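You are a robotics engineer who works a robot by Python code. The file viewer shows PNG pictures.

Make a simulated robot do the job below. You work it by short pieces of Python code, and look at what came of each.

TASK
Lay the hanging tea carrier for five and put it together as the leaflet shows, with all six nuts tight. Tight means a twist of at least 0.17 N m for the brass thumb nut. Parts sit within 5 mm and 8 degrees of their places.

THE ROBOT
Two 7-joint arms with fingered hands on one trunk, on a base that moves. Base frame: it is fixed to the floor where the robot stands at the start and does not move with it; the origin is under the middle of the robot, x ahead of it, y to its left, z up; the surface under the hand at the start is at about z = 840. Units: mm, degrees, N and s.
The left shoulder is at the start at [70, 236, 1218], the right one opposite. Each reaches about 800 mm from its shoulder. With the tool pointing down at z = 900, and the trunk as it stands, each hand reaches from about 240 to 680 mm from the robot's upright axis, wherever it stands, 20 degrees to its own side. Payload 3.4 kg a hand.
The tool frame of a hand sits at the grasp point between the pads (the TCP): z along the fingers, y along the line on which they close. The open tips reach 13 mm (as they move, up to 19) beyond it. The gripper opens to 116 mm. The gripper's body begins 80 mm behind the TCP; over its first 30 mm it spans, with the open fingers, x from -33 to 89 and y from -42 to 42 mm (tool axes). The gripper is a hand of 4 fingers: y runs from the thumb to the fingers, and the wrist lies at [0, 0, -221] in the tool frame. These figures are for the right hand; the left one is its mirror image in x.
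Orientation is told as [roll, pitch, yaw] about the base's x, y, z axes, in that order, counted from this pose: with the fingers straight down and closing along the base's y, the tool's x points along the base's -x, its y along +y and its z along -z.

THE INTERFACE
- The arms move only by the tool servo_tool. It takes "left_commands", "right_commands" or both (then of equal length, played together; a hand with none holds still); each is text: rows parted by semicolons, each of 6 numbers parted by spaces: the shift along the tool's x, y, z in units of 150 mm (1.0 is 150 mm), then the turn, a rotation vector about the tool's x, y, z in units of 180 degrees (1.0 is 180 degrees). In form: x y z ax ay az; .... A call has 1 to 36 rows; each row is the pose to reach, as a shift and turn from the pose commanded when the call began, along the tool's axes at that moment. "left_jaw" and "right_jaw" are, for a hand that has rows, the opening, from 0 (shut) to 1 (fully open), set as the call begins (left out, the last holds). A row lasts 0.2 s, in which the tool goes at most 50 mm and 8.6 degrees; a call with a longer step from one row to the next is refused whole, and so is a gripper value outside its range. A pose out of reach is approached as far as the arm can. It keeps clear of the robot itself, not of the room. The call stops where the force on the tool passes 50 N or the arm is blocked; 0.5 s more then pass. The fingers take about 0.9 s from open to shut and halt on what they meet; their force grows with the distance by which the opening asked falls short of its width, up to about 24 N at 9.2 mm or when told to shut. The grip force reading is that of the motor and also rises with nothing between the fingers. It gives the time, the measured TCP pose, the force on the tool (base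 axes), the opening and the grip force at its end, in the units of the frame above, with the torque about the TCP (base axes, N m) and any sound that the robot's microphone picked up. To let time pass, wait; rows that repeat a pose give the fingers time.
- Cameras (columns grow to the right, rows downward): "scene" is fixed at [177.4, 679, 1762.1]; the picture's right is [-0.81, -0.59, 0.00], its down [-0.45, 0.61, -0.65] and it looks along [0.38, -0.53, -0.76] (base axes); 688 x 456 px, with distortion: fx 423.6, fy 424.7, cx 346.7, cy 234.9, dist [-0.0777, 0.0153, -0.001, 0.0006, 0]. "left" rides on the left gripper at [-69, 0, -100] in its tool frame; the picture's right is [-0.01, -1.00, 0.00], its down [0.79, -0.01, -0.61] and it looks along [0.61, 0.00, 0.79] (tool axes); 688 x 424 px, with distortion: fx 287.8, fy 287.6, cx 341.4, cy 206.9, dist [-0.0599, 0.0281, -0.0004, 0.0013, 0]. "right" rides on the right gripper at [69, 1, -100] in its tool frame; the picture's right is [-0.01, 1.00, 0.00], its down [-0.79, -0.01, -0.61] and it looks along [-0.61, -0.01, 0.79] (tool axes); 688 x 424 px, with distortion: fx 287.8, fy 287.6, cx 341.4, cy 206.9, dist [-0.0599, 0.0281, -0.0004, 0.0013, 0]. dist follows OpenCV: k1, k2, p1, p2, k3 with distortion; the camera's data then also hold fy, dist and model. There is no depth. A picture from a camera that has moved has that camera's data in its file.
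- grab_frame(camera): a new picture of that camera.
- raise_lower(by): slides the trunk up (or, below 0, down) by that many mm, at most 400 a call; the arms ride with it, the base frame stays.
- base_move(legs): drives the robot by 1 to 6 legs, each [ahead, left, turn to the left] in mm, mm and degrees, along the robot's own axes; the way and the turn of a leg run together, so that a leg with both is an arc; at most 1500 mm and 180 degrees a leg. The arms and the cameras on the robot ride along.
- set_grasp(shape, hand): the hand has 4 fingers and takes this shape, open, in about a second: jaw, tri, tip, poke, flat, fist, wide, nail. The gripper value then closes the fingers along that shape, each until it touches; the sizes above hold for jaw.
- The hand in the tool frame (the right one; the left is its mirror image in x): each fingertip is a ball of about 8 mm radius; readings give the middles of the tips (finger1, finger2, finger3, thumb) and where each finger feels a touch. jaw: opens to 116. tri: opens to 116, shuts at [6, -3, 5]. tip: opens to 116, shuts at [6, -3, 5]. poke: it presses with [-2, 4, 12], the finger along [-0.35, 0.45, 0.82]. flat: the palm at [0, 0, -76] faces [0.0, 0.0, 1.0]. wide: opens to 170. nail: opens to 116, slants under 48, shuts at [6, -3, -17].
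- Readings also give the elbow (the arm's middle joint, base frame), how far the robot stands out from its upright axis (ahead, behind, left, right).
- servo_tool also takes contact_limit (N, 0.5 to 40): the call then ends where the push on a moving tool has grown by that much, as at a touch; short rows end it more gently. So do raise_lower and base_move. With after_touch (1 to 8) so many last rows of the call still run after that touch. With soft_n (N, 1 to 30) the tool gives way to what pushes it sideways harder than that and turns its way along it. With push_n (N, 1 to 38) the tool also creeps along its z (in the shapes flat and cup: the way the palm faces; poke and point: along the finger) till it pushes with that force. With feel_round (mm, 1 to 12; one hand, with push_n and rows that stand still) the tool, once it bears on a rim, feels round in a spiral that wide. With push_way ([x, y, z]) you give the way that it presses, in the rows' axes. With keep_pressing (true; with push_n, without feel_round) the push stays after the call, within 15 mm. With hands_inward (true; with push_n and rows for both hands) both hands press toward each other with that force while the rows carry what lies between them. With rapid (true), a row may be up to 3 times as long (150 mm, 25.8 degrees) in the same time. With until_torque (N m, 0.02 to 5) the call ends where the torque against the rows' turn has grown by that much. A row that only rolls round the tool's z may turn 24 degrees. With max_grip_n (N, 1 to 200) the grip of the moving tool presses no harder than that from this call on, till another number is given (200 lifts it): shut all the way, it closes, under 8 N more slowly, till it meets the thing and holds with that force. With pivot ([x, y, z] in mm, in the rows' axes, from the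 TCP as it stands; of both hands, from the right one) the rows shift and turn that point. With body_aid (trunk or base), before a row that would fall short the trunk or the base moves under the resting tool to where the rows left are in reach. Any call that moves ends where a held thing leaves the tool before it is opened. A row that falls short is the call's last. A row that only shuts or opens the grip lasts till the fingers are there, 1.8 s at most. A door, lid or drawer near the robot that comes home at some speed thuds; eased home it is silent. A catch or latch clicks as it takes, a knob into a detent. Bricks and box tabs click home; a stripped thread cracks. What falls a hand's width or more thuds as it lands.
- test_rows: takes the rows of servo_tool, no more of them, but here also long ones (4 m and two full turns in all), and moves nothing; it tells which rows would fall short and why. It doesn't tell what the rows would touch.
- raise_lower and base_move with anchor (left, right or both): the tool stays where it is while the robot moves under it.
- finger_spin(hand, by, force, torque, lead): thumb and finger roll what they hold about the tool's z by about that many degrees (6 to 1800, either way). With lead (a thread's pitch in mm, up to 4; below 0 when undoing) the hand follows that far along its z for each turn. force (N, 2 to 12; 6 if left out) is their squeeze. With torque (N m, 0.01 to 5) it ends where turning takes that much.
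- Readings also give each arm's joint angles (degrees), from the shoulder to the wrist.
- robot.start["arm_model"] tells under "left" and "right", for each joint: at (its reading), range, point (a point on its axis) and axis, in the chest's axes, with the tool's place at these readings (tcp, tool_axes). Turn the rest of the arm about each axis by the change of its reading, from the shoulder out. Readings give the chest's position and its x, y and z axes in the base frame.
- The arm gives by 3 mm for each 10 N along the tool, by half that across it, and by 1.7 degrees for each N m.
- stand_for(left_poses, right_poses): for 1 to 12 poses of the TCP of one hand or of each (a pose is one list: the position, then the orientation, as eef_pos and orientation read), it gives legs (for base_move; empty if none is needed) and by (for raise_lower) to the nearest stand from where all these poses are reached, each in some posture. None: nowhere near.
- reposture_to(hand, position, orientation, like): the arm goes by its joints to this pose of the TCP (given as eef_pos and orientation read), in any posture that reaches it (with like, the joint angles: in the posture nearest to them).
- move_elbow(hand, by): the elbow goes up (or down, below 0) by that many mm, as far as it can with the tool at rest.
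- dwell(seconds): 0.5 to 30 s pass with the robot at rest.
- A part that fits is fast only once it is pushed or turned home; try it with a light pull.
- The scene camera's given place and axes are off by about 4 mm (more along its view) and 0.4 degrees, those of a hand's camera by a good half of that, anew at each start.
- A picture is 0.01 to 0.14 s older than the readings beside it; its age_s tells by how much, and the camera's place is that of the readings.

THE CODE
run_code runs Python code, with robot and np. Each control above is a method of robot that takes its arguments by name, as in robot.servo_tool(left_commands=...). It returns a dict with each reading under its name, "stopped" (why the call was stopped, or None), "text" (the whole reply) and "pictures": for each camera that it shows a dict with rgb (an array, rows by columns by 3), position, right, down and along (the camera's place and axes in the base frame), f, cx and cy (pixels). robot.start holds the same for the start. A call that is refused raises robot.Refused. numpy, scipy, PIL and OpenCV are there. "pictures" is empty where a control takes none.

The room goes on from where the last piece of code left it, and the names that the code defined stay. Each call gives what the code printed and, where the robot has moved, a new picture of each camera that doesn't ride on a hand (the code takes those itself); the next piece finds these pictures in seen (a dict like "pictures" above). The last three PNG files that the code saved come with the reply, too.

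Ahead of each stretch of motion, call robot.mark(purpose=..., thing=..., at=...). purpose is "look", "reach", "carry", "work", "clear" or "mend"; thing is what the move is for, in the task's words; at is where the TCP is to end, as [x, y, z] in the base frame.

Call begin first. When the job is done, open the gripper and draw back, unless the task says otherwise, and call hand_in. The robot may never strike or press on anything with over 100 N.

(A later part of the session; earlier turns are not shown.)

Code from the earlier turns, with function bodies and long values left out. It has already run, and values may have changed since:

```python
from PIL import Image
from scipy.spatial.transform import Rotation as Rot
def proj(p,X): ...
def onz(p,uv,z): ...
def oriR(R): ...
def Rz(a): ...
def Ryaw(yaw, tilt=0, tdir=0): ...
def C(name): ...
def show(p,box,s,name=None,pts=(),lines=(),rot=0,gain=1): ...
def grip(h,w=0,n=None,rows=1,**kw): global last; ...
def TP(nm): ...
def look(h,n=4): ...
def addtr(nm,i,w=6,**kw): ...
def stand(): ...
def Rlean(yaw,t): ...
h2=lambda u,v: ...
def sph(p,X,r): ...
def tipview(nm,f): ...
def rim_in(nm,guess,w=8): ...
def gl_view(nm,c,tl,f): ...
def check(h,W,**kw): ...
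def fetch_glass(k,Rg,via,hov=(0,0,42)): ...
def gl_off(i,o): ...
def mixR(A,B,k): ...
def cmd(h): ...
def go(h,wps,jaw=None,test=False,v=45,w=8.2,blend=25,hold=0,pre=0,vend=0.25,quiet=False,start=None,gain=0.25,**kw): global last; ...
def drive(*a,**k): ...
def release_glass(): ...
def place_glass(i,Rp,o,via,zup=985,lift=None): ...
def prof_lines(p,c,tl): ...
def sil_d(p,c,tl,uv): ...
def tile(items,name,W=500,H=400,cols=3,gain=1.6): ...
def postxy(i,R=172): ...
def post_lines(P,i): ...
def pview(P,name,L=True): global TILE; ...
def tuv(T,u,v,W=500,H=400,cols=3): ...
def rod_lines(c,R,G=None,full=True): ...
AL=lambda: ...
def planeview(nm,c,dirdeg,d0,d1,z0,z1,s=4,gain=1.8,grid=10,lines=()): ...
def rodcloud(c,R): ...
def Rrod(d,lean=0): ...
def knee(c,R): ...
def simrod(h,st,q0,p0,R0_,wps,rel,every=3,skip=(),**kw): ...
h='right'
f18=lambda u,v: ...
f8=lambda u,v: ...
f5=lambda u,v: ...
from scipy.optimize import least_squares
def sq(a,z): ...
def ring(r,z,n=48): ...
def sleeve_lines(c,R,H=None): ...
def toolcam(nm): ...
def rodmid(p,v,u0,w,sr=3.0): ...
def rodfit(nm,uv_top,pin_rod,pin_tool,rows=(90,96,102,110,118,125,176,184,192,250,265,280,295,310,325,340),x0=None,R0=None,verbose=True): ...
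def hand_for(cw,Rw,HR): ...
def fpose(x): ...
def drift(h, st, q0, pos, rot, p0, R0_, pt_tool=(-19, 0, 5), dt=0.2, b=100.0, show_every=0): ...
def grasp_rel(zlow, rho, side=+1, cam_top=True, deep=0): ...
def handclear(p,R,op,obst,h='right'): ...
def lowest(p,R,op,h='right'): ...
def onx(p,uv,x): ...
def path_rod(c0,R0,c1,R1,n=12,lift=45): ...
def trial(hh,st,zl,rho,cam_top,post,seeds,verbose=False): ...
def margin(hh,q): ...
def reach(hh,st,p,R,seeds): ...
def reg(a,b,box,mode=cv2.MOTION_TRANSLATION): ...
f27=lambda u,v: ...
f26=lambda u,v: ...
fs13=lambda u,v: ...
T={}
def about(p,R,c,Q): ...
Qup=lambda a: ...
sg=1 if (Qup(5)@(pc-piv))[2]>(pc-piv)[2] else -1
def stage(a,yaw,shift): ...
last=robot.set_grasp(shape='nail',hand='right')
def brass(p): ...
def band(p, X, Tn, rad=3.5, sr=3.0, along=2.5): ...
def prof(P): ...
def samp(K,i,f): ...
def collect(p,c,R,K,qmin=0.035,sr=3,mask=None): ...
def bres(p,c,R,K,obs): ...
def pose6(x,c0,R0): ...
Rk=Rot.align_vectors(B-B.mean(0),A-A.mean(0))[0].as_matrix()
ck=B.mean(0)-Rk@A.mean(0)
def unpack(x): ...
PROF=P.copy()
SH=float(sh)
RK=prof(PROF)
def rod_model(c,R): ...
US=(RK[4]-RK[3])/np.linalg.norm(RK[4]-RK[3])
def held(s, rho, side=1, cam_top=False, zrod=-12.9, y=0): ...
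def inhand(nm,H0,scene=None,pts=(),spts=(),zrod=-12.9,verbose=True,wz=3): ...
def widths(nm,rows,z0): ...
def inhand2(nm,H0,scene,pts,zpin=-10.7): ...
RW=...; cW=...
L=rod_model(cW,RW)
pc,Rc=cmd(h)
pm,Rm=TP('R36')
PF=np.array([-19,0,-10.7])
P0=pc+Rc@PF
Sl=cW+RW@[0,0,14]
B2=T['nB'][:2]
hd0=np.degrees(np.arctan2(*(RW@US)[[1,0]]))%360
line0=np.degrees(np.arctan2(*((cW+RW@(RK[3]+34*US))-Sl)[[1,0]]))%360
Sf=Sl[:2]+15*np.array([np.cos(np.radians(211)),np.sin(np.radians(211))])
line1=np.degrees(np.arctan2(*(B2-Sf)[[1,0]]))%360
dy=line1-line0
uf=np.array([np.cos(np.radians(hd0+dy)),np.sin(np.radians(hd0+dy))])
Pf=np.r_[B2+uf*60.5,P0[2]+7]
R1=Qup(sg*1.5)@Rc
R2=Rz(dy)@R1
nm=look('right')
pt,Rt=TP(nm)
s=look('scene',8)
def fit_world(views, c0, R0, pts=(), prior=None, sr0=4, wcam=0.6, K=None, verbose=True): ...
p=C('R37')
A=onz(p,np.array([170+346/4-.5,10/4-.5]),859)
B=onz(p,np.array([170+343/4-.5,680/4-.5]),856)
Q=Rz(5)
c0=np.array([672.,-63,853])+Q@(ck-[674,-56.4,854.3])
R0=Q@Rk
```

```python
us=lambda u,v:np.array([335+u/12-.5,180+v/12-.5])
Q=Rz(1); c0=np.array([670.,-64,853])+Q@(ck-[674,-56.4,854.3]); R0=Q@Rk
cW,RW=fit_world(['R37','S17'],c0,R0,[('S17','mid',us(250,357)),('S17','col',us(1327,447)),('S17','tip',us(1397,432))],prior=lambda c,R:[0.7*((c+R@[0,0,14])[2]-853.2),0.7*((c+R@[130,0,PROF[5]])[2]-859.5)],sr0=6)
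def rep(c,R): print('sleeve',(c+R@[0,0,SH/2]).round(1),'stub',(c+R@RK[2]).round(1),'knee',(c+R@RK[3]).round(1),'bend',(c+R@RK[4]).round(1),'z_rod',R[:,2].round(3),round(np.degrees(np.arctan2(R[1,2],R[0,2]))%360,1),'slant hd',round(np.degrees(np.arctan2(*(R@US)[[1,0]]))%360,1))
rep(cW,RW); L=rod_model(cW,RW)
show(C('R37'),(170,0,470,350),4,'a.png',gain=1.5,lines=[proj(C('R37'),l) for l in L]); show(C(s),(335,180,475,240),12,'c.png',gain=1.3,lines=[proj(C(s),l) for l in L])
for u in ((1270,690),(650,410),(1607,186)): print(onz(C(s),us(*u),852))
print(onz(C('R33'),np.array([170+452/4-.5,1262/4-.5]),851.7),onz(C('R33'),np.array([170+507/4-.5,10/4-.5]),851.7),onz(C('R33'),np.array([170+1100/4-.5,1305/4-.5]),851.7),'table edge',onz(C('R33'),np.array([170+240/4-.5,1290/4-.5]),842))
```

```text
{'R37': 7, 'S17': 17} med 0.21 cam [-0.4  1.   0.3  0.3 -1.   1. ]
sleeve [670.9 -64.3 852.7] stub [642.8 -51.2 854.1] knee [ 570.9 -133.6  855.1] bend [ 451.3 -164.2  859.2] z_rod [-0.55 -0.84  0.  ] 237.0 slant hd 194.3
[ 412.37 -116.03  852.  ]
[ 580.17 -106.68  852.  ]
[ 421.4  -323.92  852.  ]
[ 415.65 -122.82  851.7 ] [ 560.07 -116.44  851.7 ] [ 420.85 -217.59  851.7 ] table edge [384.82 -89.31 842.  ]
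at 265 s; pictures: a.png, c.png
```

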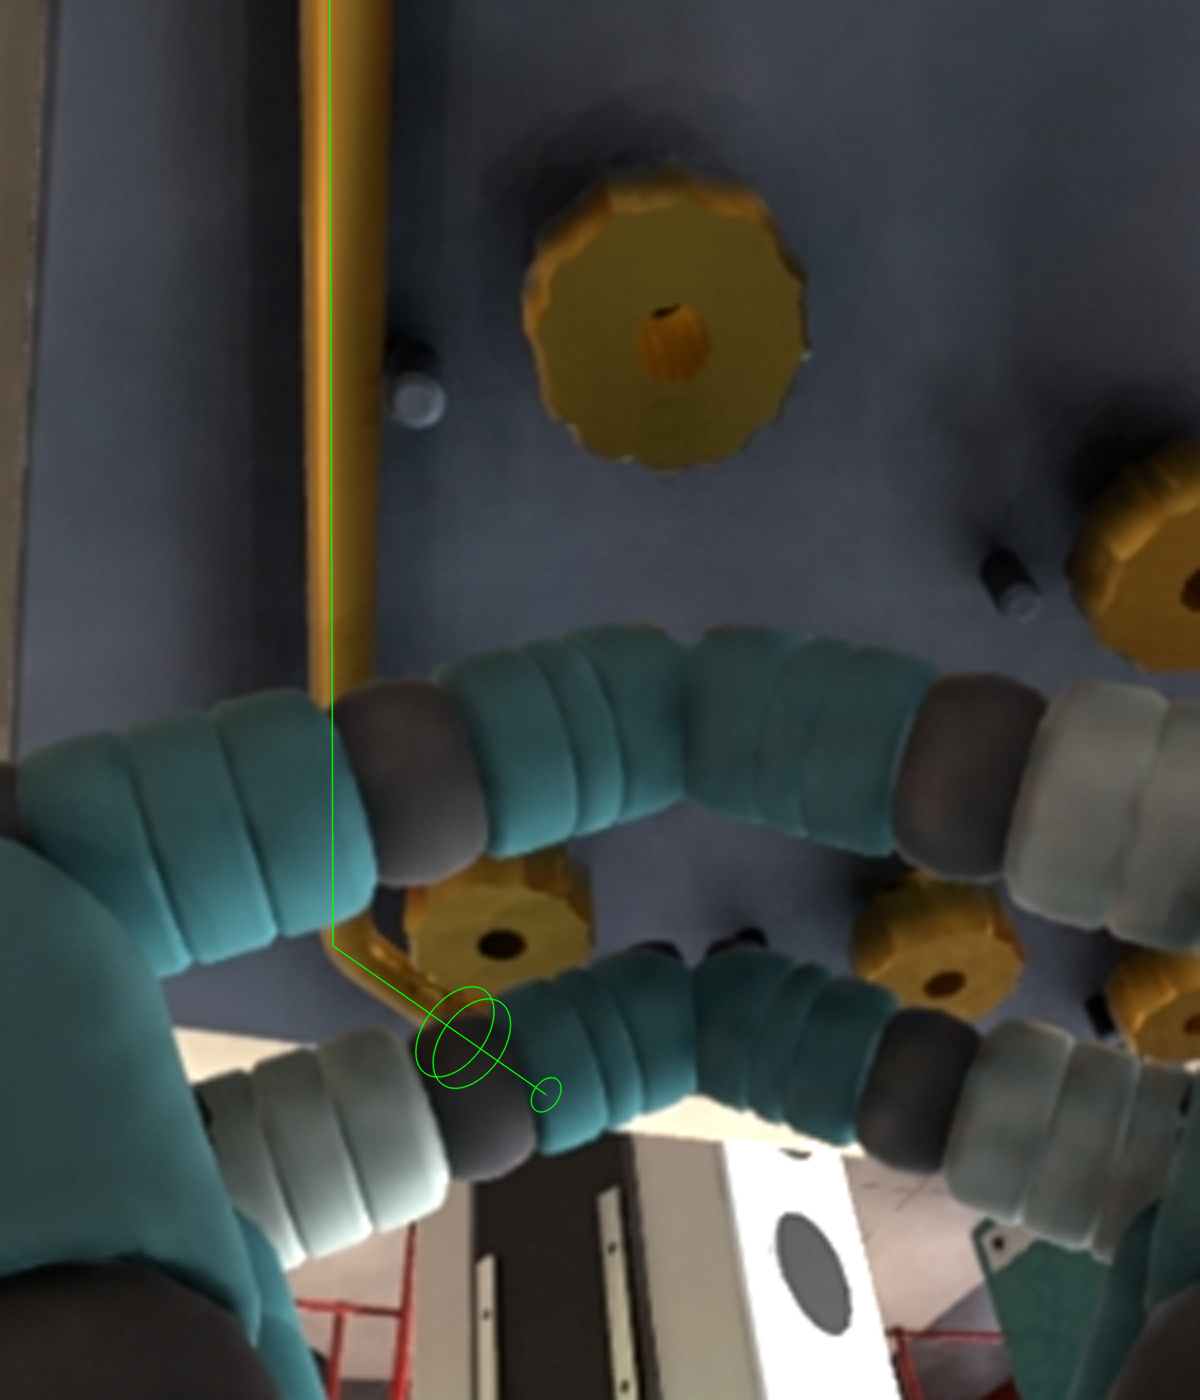

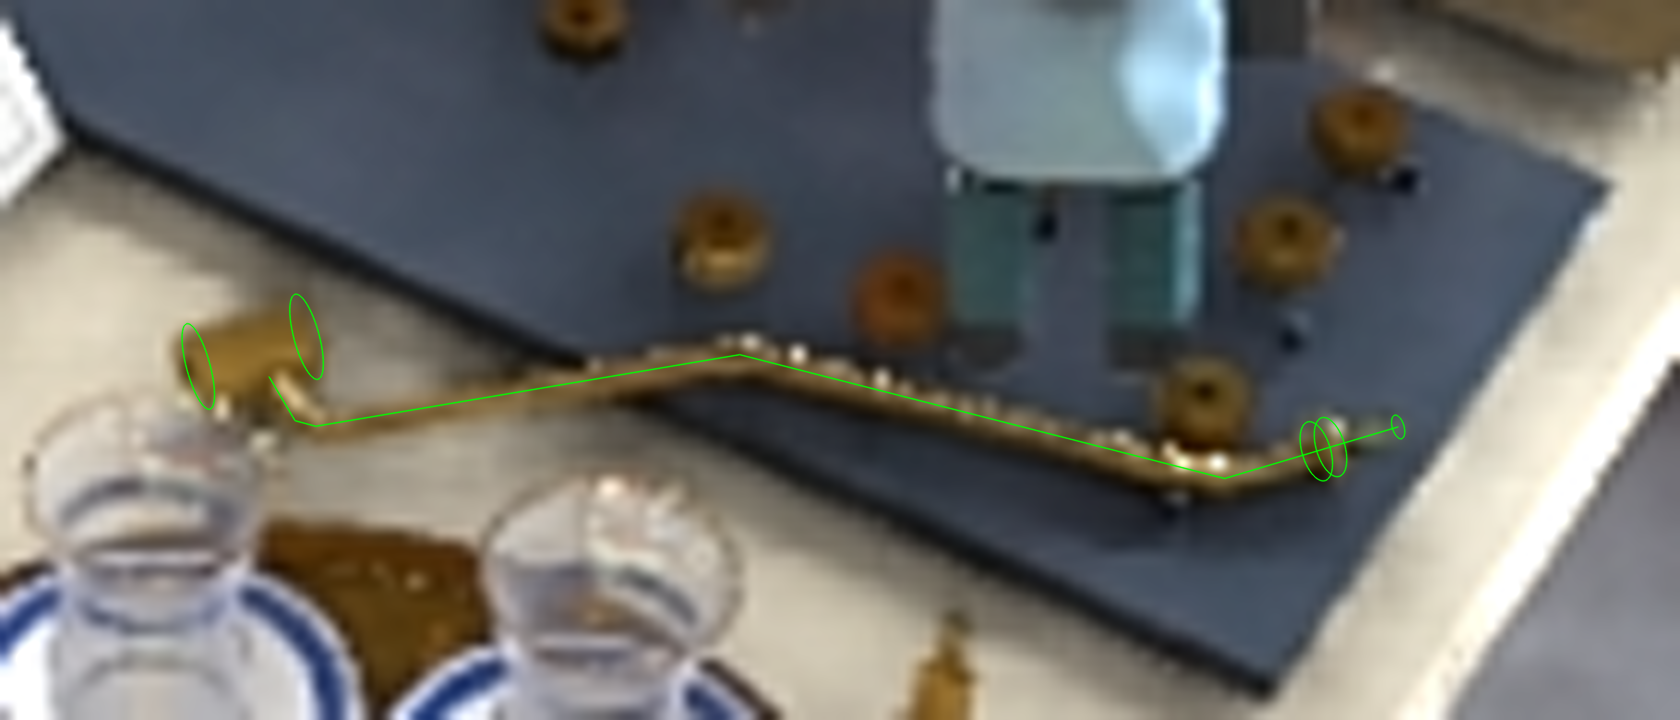

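```python
UL=(RK[3]-RK[2])/np.linalg.norm(RK[3]-RK[2]); aL=lambda z:RK[2]+UL*(z-RK[2][2])/UL[2]
def down_on(P,u,deep=2.6):
    x=-u; z=np.array([0,0,-1.]); z=z-x*(z@x); z/=np.linalg.norm(z); R=np.c_[x,np.cross(z,x),z]; return P-z*deep,R
pg,Rg=down_on(cW+RW@aL(60),RW@UL); print(pg,oriR(Rg))
robot.mark(purpose='mend',thing='fallen carrier arm',at=pg.round(1).tolist())
W=[((545,-160,900),Ryaw(212)),(pg+[0,0,50],Rg)]
check(h,W); go(h,W,v=35)
last=robot.set_grasp(shape='jaw',hand='right')
go(h,[(pg+[0,0,22],Rg)],jaw=14,v=10,pre=2)
nm=look('right'); pt,Rt=TP(nm); print(nm,pt,oriR(Rt)); s=look('scene',8); print(s)
show(C(nm),(170,0,520,350),4,'a.png',gain=1.3,lines=[proj(C(nm),l) for l in rod_model(cW,RW)])
```

```text
[615.55 -82.42 857.1 ] [   0.     -0.5  -131.14]
t 267.2 stopped None base [117.5, -281.4, 66.6] chest z 1322.4
right [617.2, -82.2, 910.8] [0.0, -0.4, -131.3] F [-0.1, 0.1, 0.3] T [0.02, 0.01, 0.0] w 0.0 g 11.2 q [58.7, 77.6, -89.9, 106.2, -105.9, 63.1, -39.8]
  err [1.65 0.22 3.7 ]
t 271.8 stopped None base [117.5, -281.4, 66.6] chest z 1322.4
right [616.4, -82.4, 879.7] [0.0, -0.3, -131.3] F [-0.4, 0.2, 0.4] T [-0.01, -0.01, 0.01] w 13.0 g 0.0 q [55.8, 74.3, -91.2, 101.9, -107.8, 59.1, -39.4]
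  err [0.85 0.02 0.6 ]
R38 [616.7  -83.11 879.52] [   0.01   -0.28 -131.28]
S18
at 272 s; pictures: scene, a.png
```

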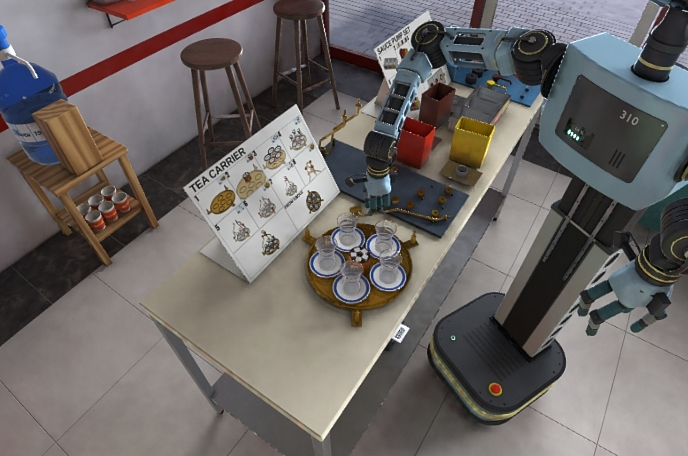

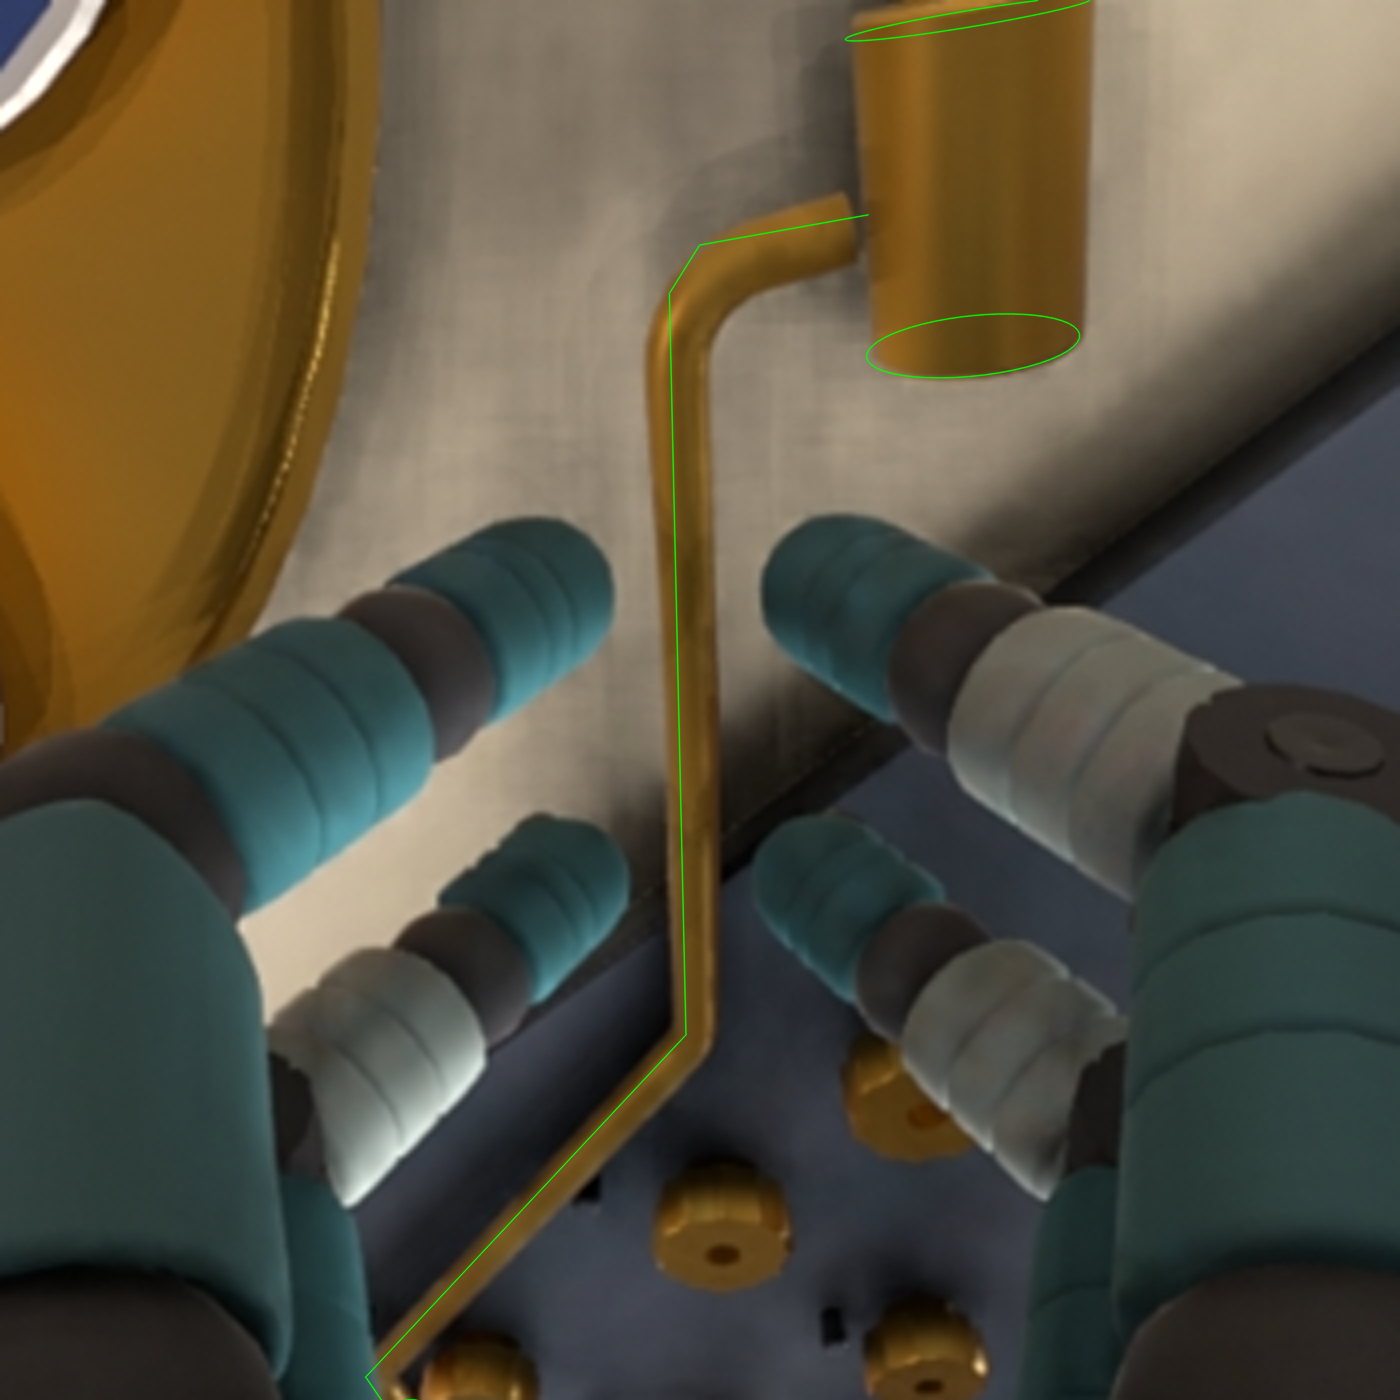

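```python
pg2=np.array([616.3,-83.0,859.0])
go(h,[(pg2,Rg)],v=8,start=TP('R38'),hold=1)
grip(h,0,n=10,rows=3)
def tang(L=None,zt=None):
    L=L or last; T_=L.get(h+'_touch'); F=L[h+'_fingertips']
    if T_ is None: return None
    return [None if t is None else (round(float(np.degrees(np.arctan2(t[2]-f[2],abs(t[1]-f[1]))))),round(float(np.degrees(np.arctan2(t[0]-f[0],abs(t[1]-f[1])))))) for t,f in zip(T_,F)]
print(tang(),last.get('right_mean force'))
nm=look('right'); pt,Rt=TP(nm); print(nm,pt,oriR(Rt))
show(C(nm),(220,0,470,350),4,'a.png',gain=1.3)
```

```text
t 273.2 stopped None base [117.5, -281.4, 66.6] chest z 1321.9
right [616.5, -82.0, 859.5] [0.0, -0.4, -131.3] F [0.0, 1.1, -0.1] T [0.0, 0.01, -0.02] w 12.9 g 0.0 q [58.1, 72.0, -96.5, 98.9, -107.5, 55.9, -39.2]
  err [0.2 1.  0.5]
t 274.4 stopped None base [117.5, -281.4, 66.6] chest z 1321.8
right [616.0, -82.9, 860.0] [0.0, -0.4, -131.3] F [-0.2, -0.4, -0.4] T [0.02, 0.0, 0.03] w 3.5 g 9.7 q [58.0, 72.1, -96.5, 98.8, -107.6, 55.8, -39.3]
  tips [[18.7, 9.6, 3.8], [-18.9, 8.6, 3.7], [-19.1, -8.4, 3.3], [19.4, -8.2, 4.0]] {'right_touch': [[18.7, 4.3, 4.5], [-19.6, 3.4, 4.9], [-18.6, -2.8, 4.7], [18.7, -2.8, 4.9]]}
[(8, 0), (13, -8), (14, 5), (9, -7)] [-0.07, 0.07, 0.09]
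R39 [616.26 -83.51 859.42] [   0.     -0.41 -131.26]
at 274 s; pictures: scene, a.png
```

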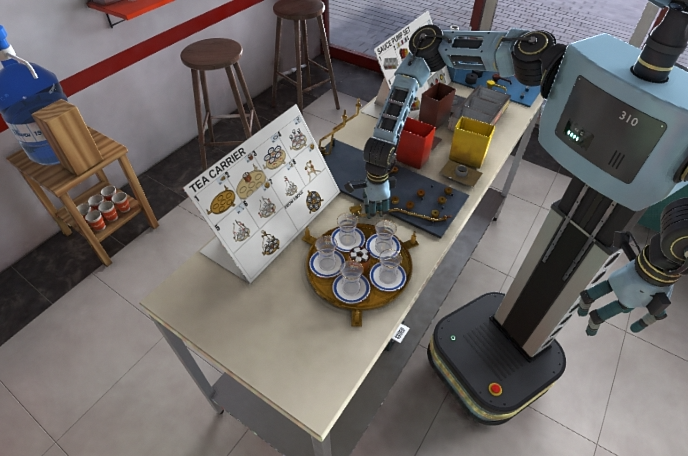

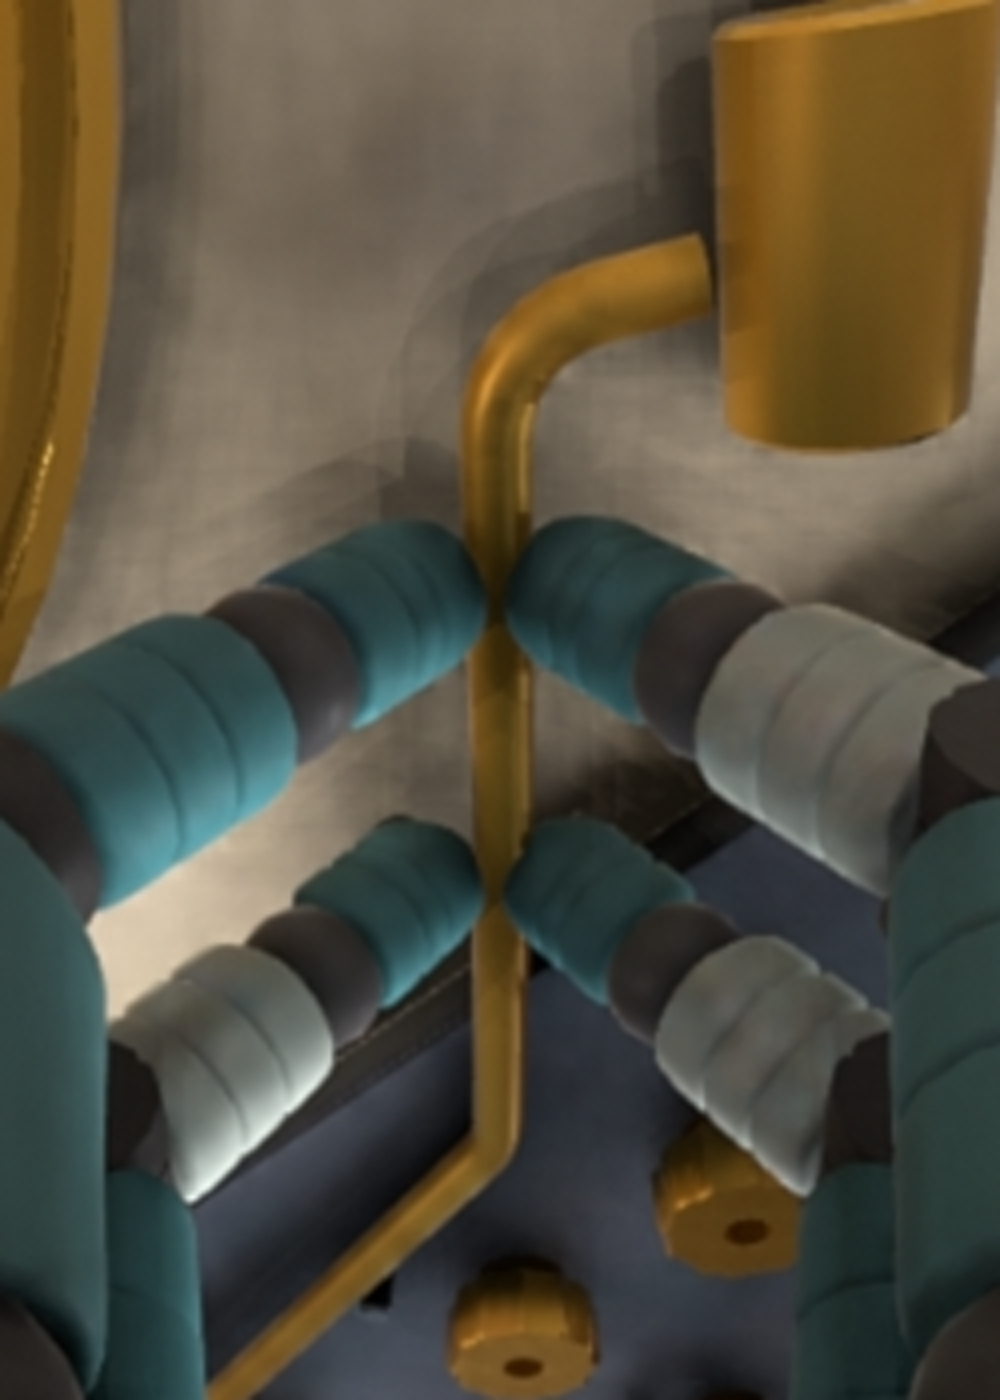

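```python
pc,Rc=cmd(h)
go(h,[(pc+[0,0,-2.4],Rc)],jaw=11,pre=1,hold=1,gain=0)
grip(h,0,n=11,rows=3)
print(tang(),last.get('right_mean force'))
nm=look('right'); pt,Rt=TP(nm); print(nm,pt,oriR(Rt))
Image.fromarray(np.hstack([show(C(k),(290,100,400,260),7,None,gain=1.4) for k in ('R39',nm)])).save('a.png')
```

```text
t 276.0 stopped None base [117.5, -281.4, 66.6] chest z 1321.9
right [615.5, -83.2, 857.6] [0.0, -0.4, -131.3] F [0.3, 1.1, 0.0] T [0.01, -0.01, 0.02] w 10.5 g 0.0 q [57.9, 71.8, -96.5, 98.6, -107.6, 55.6, -39.3]
  err [-0.85 -0.45  0.88]
t 278.0 stopped None base [117.5, -281.4, 66.6] chest z 1321.8
right [614.8, -83.3, 856.4] [0.0, -0.4, -131.3] F [0.6, 0.5, -0.1] T [0.02, -0.02, 0.03] w 4.2 g 10.3 q [57.8, 71.8, -96.5, 98.5, -107.7, 55.5, -39.3]
  tips [[18.8, 9.2, 4.5], [-19.3, 10.0, 3.6], [-19.2, -9.7, 3.9], [20.0, -9.2, 4.0]] {'right_touch': [[18.7, 3.4, 4.2], [-18.6, 2.6, 4.3], [-18.3, -3.7, 3.3], [19.2, -3.6, 3.9]]}
[(-3, -1), (5, 5), (-6, 9), (-1, -8)] [0.05, 0.14, 0.06]
R40 [616.19 -83.71 856.1 ] [   0.01   -0.4  -131.31]
at 278 s; pictures: scene, a.png
```

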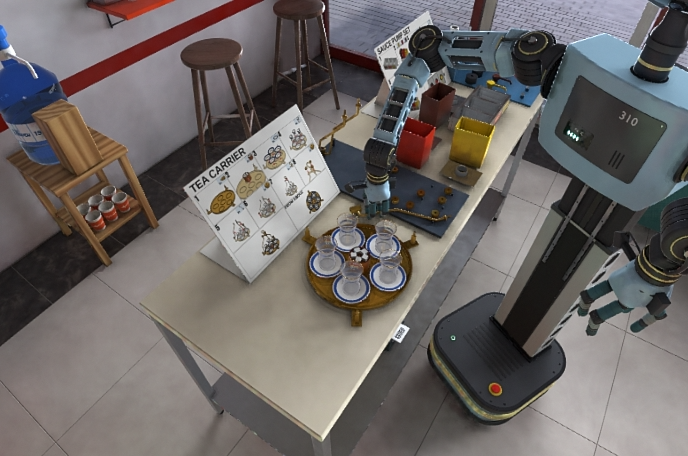

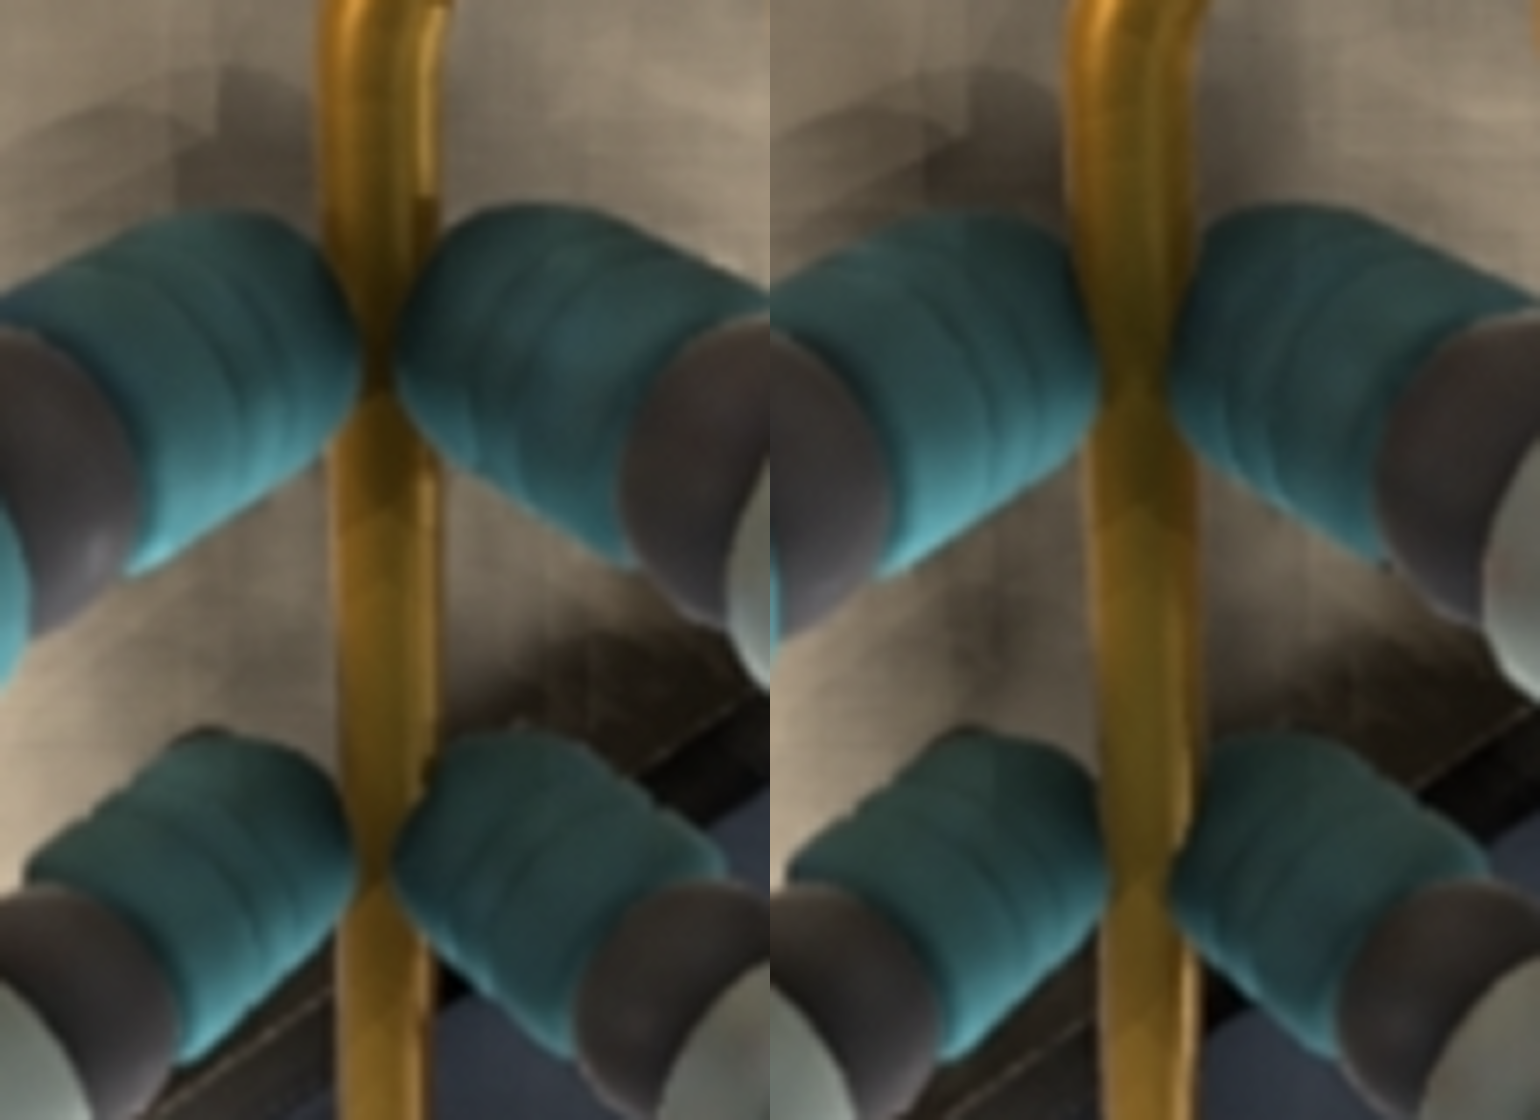

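```python
pt,Rt=TP('R40'); Hc=Rt.T@(cW-pt); HRot=Rt.T@RW; a=Hc+HRot@aL(60); print('grip point in tool',a); Hc=Hc+np.array([0,-a[1],4.0-a[2]]); HL=(Hc,HRot)
c0,R0=pt+Rt@Hc,Rt@HRot; sl=c0+R0@[0,0,SH/2]; axd=R0[:,0]*[1,1,0]; axd/=np.linalg.norm(axd)
def tilt(a): Q=Rot.from_rotvec(axd*np.radians(a)).as_matrix(); return Q
if (tilt(5)@(R0@RK[4]))[2]<(R0@RK[4])[2]: axd=-axd
def rodpose(a,yaw,sh):
    Q=Rz(yaw)@tilt(a); return sl+Q@(c0-sl)+sh,Q@R0
for a in np.arange(3,9,.05):
    c,R=rodpose(a,0,np.zeros(3))
    if (c+R@(RK[3]+25*US))[2]>869.5: break
hd=np.degrees(np.arctan2(*(R@US)[[1,0]]))%360; yw=205-hd
c,R=rodpose(a,yw,np.zeros(3)); sh=np.r_[(T['nB']-(c+R@(RK[3]+36*US)))[:2],0]; print(a,yw,sh)
P1=rodpose(a,0,np.array([0,0,4.])); P2=rodpose(a,yw,sh+[0,0,4]); P3=rodpose(a,yw,sh); rep(*P3)
pc,Rc=cmd(h); dcm=pc-pt; print(dcm)
Wp=[hand_for(*P,HL) for P in (P1,P2,P3)]; print([w[0].round(1) for w in Wp],oriR(Wp[2][1]))
go(h,Wp[:2],v=6,w=2,blend=2,hold=1,gain=0)
print(tang(),last['right_fingertips'],last.get('right_touch'))
nm=look('right'); pt,Rt=TP(nm); print(nm,pt,oriR(Rt)); s=look('scene',8); print(s)
L=rod_model(pt+Rt@HL[0],Rt@HL[1])
show(C(nm),(170,0,520,360),4,'a.png',gain=1.3,lines=[proj(C(nm),l) for l in L]); show(C(s),(335,180,475,240),12,'c.png',gain=1.3,lines=[proj(C(s),l) for l in L])
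```

```text
grip point in tool [ 0.54 -1.34  1.6 ]
7.049999999999986 11.03687898795664 [-9.49 -2.96  0.  ]
sleeve [662.4 -68.1 850.3] stub [632.4 -60.5 852.3] knee [ 577.9 -154.3  866.5] bend [ 466.8 -206.1  881.7] z_rod [-0.37 -0.92  0.12] 248.0 slant hd 205.0
[0.16 0.96 0.62]
[array([616.8, -82.8, 865.7]), array([611.7, -96. , 865.7]), array([611.7, -96. , 861.7])] [   1.04   -7.37 -120.35]
t 280.8 stopped None base [117.5, -281.4, 66.6] chest z 1321.8
right [611.1, -96.4, 866.8] [1.0, -7.1, -120.7] F [0.4, 0.2, -1.7] T [0.03, -0.05, 0.0] w 4.1 g 10.4 q [59.2, 70.8, -95.9, 97.0, -102.3, 63.2, -53.2]
  err [-0.58 -0.38  1.11]
[(-2, 2), (-2, 5), (-1, 5), (5, -19)] [[18.8, 9.2, 4.5], [-19.3, 10.0, 3.6], [-19.2, -9.7, 3.9], [20.0, -9.2, 4.0]] [[19.0, 2.3, 4.2], [-18.7, 3.0, 3.4], [-18.6, -3.4, 3.8], [18.3, -4.2, 4.4]]
R41 [612.23 -96.26 866.42] [   1.     -7.14 -120.63]
S19
at 281 s; pictures: scene, a.png, c.png
```

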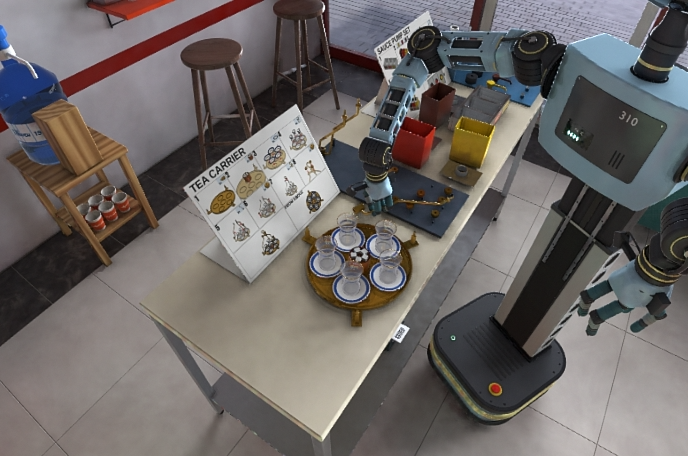

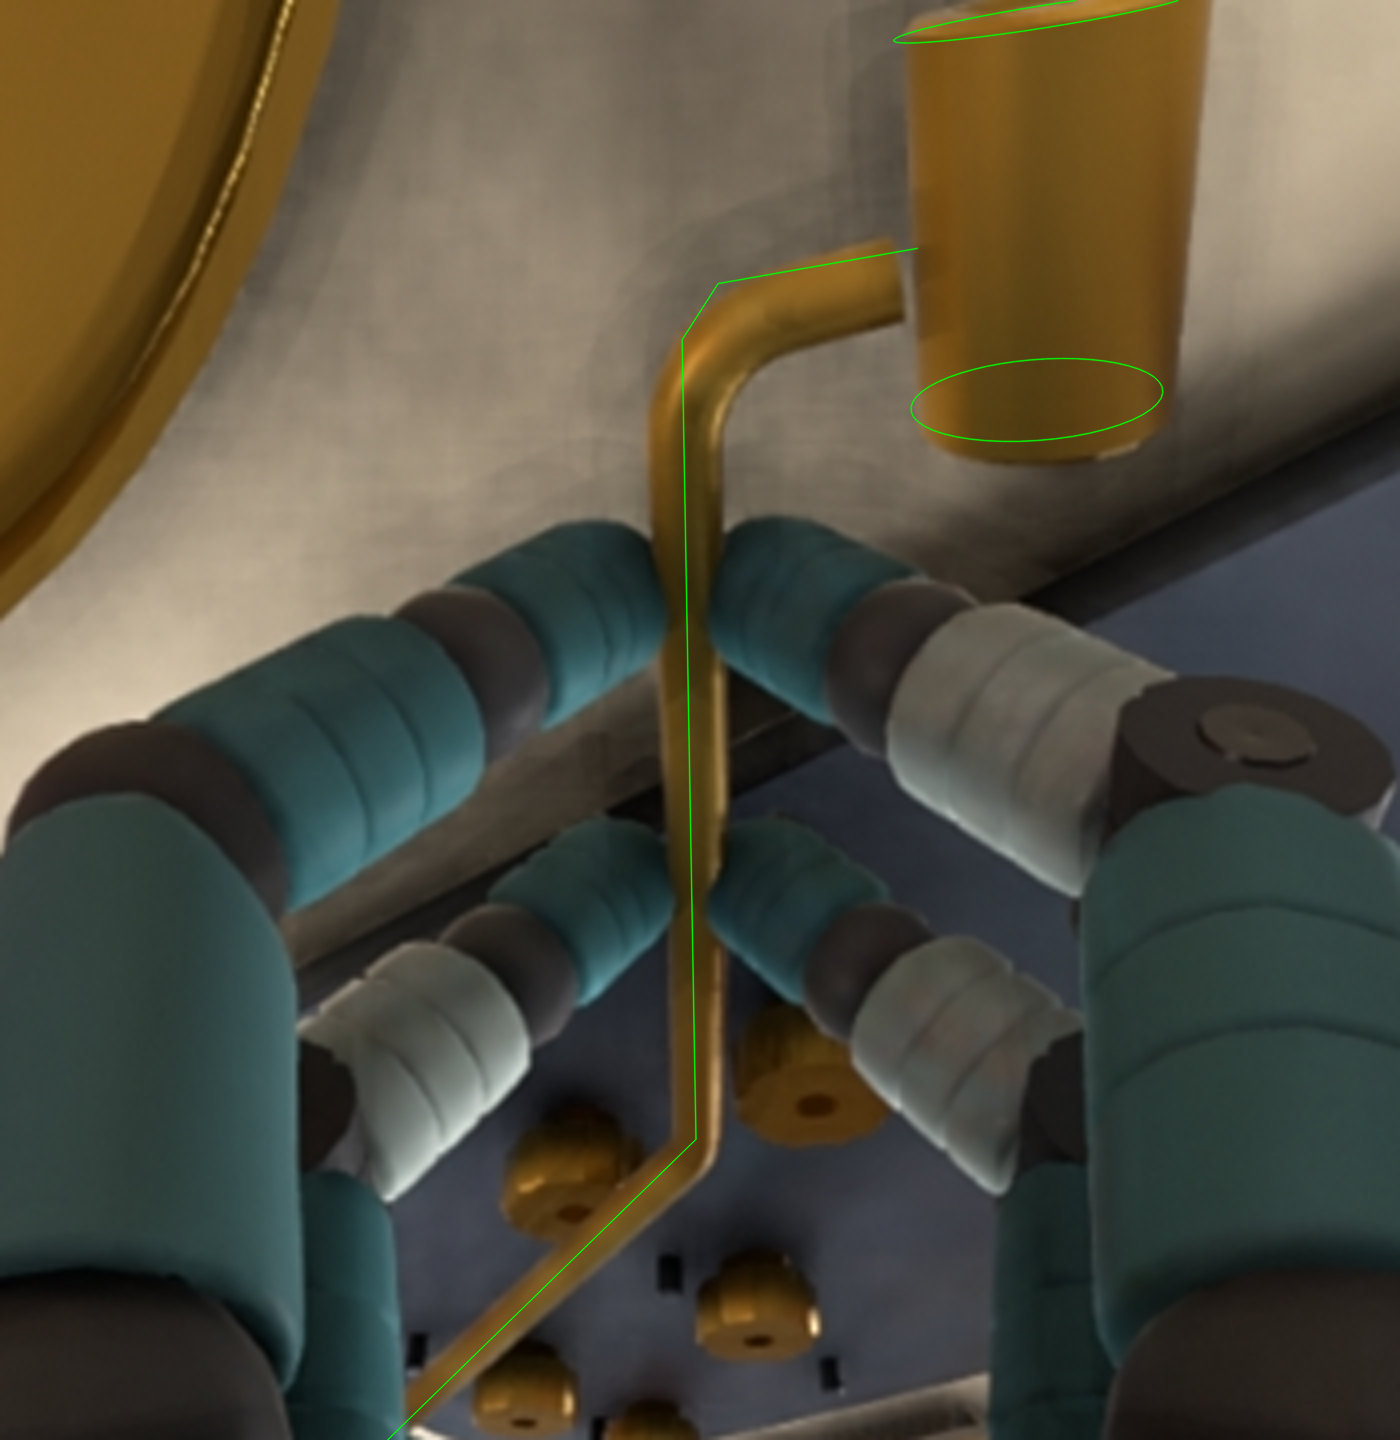

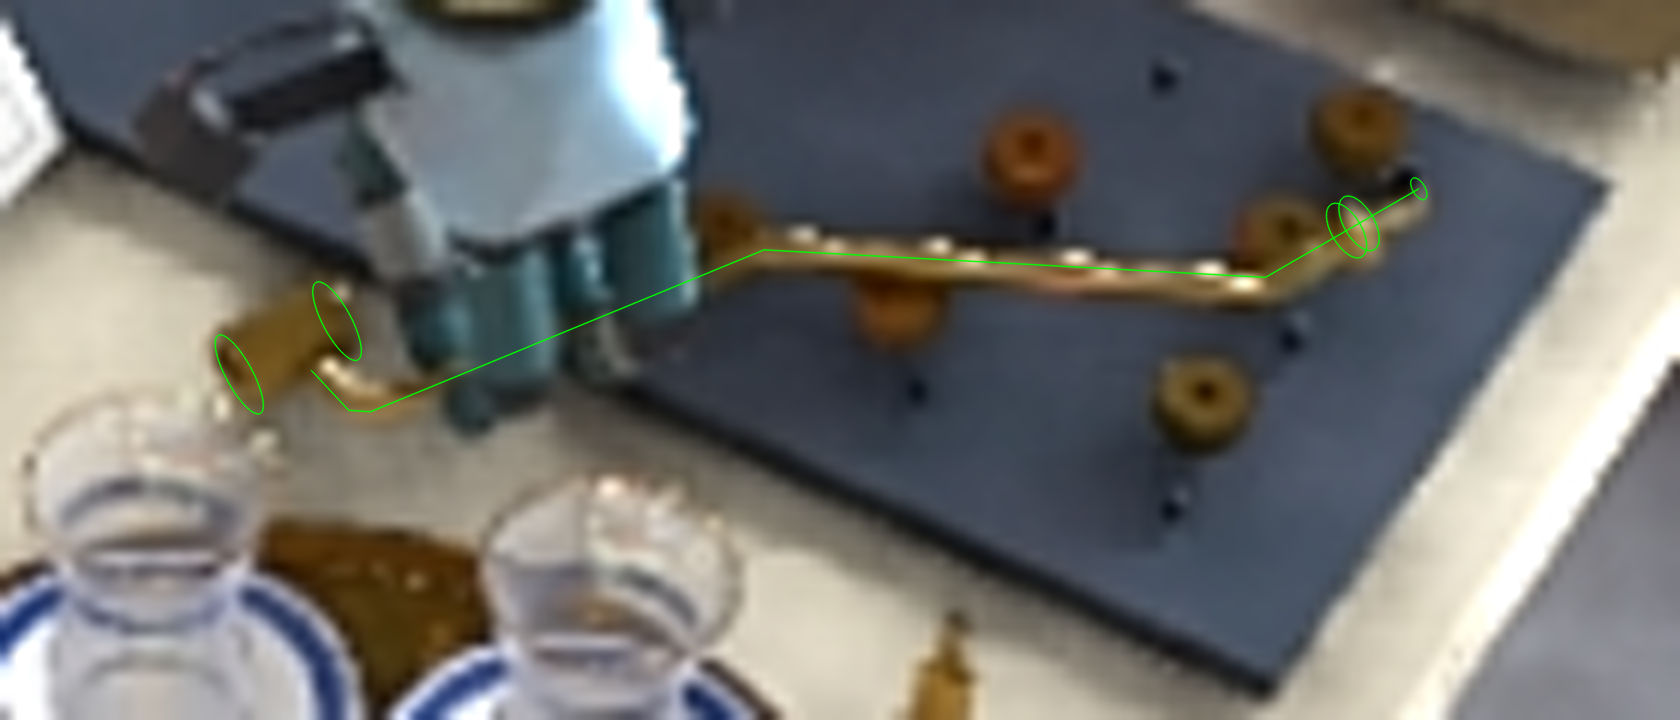

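```python
a_rest=7.05-1.1
pd_,Rd=hand_for(*rodpose(a_rest,yw,sh+[0,0,0.3]),HL); print(pd_)
go(h,[(pd_,Rd)],v=3,hold=1,gain=0); print(tang(),last.get('right_touch'))
grip(h,16,rows=2)
pc,Rc=cmd(h)
Rg=Ryaw(205)
go(h,[(pc+[0,0,32],Rc),(np.r_[T['nB'][:2],905],Rg)],v=25,blend=10,hold=1)
nm=look('right'); pt,Rt=TP(nm); print(nm,pt,oriR(Rt)); s=look('scene',8); print(s)
L=rod_model(*rodpose(a_rest,yw,sh+[0,0,2]))
show(C(nm),(170,0,520,360),4,'a.png',gain=1.3,lines=[proj(C(nm),l) for l in L]); show(C(s),(335,180,475,240),12,'c.png',gain=1.3,lines=[proj(C(s),l) for l in L])
```

```text
[611.6  -96.21 861.13]
t 281.9 stopped None base [117.5, -281.4, 66.6] chest z 1321.9
right [612.0, -95.4, 862.7] [0.8, -6.7, -120.5] F [0.9, -1.1, -0.7] T [0.03, -0.01, 0.02] w 4.1 g 10.5 q [58.7, 70.8, -96.0, 96.9, -102.7, 62.0, -53.3]
  err [0.4  0.81 1.57]
[(-10, -4), (-3, -2), (1, 5), (1, -7)] [[18.4, 3.0, 3.4], [-19.6, 2.4, 3.2], [-18.6, -3.2, 4.0], [19.3, -3.6, 4.1]]
t 283.2 stopped None base [117.5, -281.4, 66.6] chest z 1321.9
right [612.1, -95.5, 862.2] [0.8, -6.2, -120.6] F [-0.1, 0.6, -0.3] T [-0.04, -0.03, 0.0] w 15.3 g 0.1 q [58.6, 70.9, -96.1, 97.2, -103.4, 61.7, -52.8]
  tips [[19.1, 15.1, 4.6], [-18.7, 15.6, 4.6], [-18.6, -14.8, 4.8], [18.6, -14.4, 4.6]] {}
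t 285.4 stopped None base [117.5, -281.4, 66.6] chest z 1321.9
right [544.8, -170.1, 903.9] [0.1, -0.2, -155.2] F [-0.1, -0.3, -0.6] T [0.0, -0.03, 0.0] w 16.5 g 0.1 q [53.5, 90.6, -97.0, 128.2, -120.0, 56.9, -1.6]
  err [-0.72 -0.75 -1.1 ]
R42 [ 546.49 -170.66  903.77] [   0.07   -0.15 -155.18]
S20
at 285 s; pictures: scene, a.png, c.png
```

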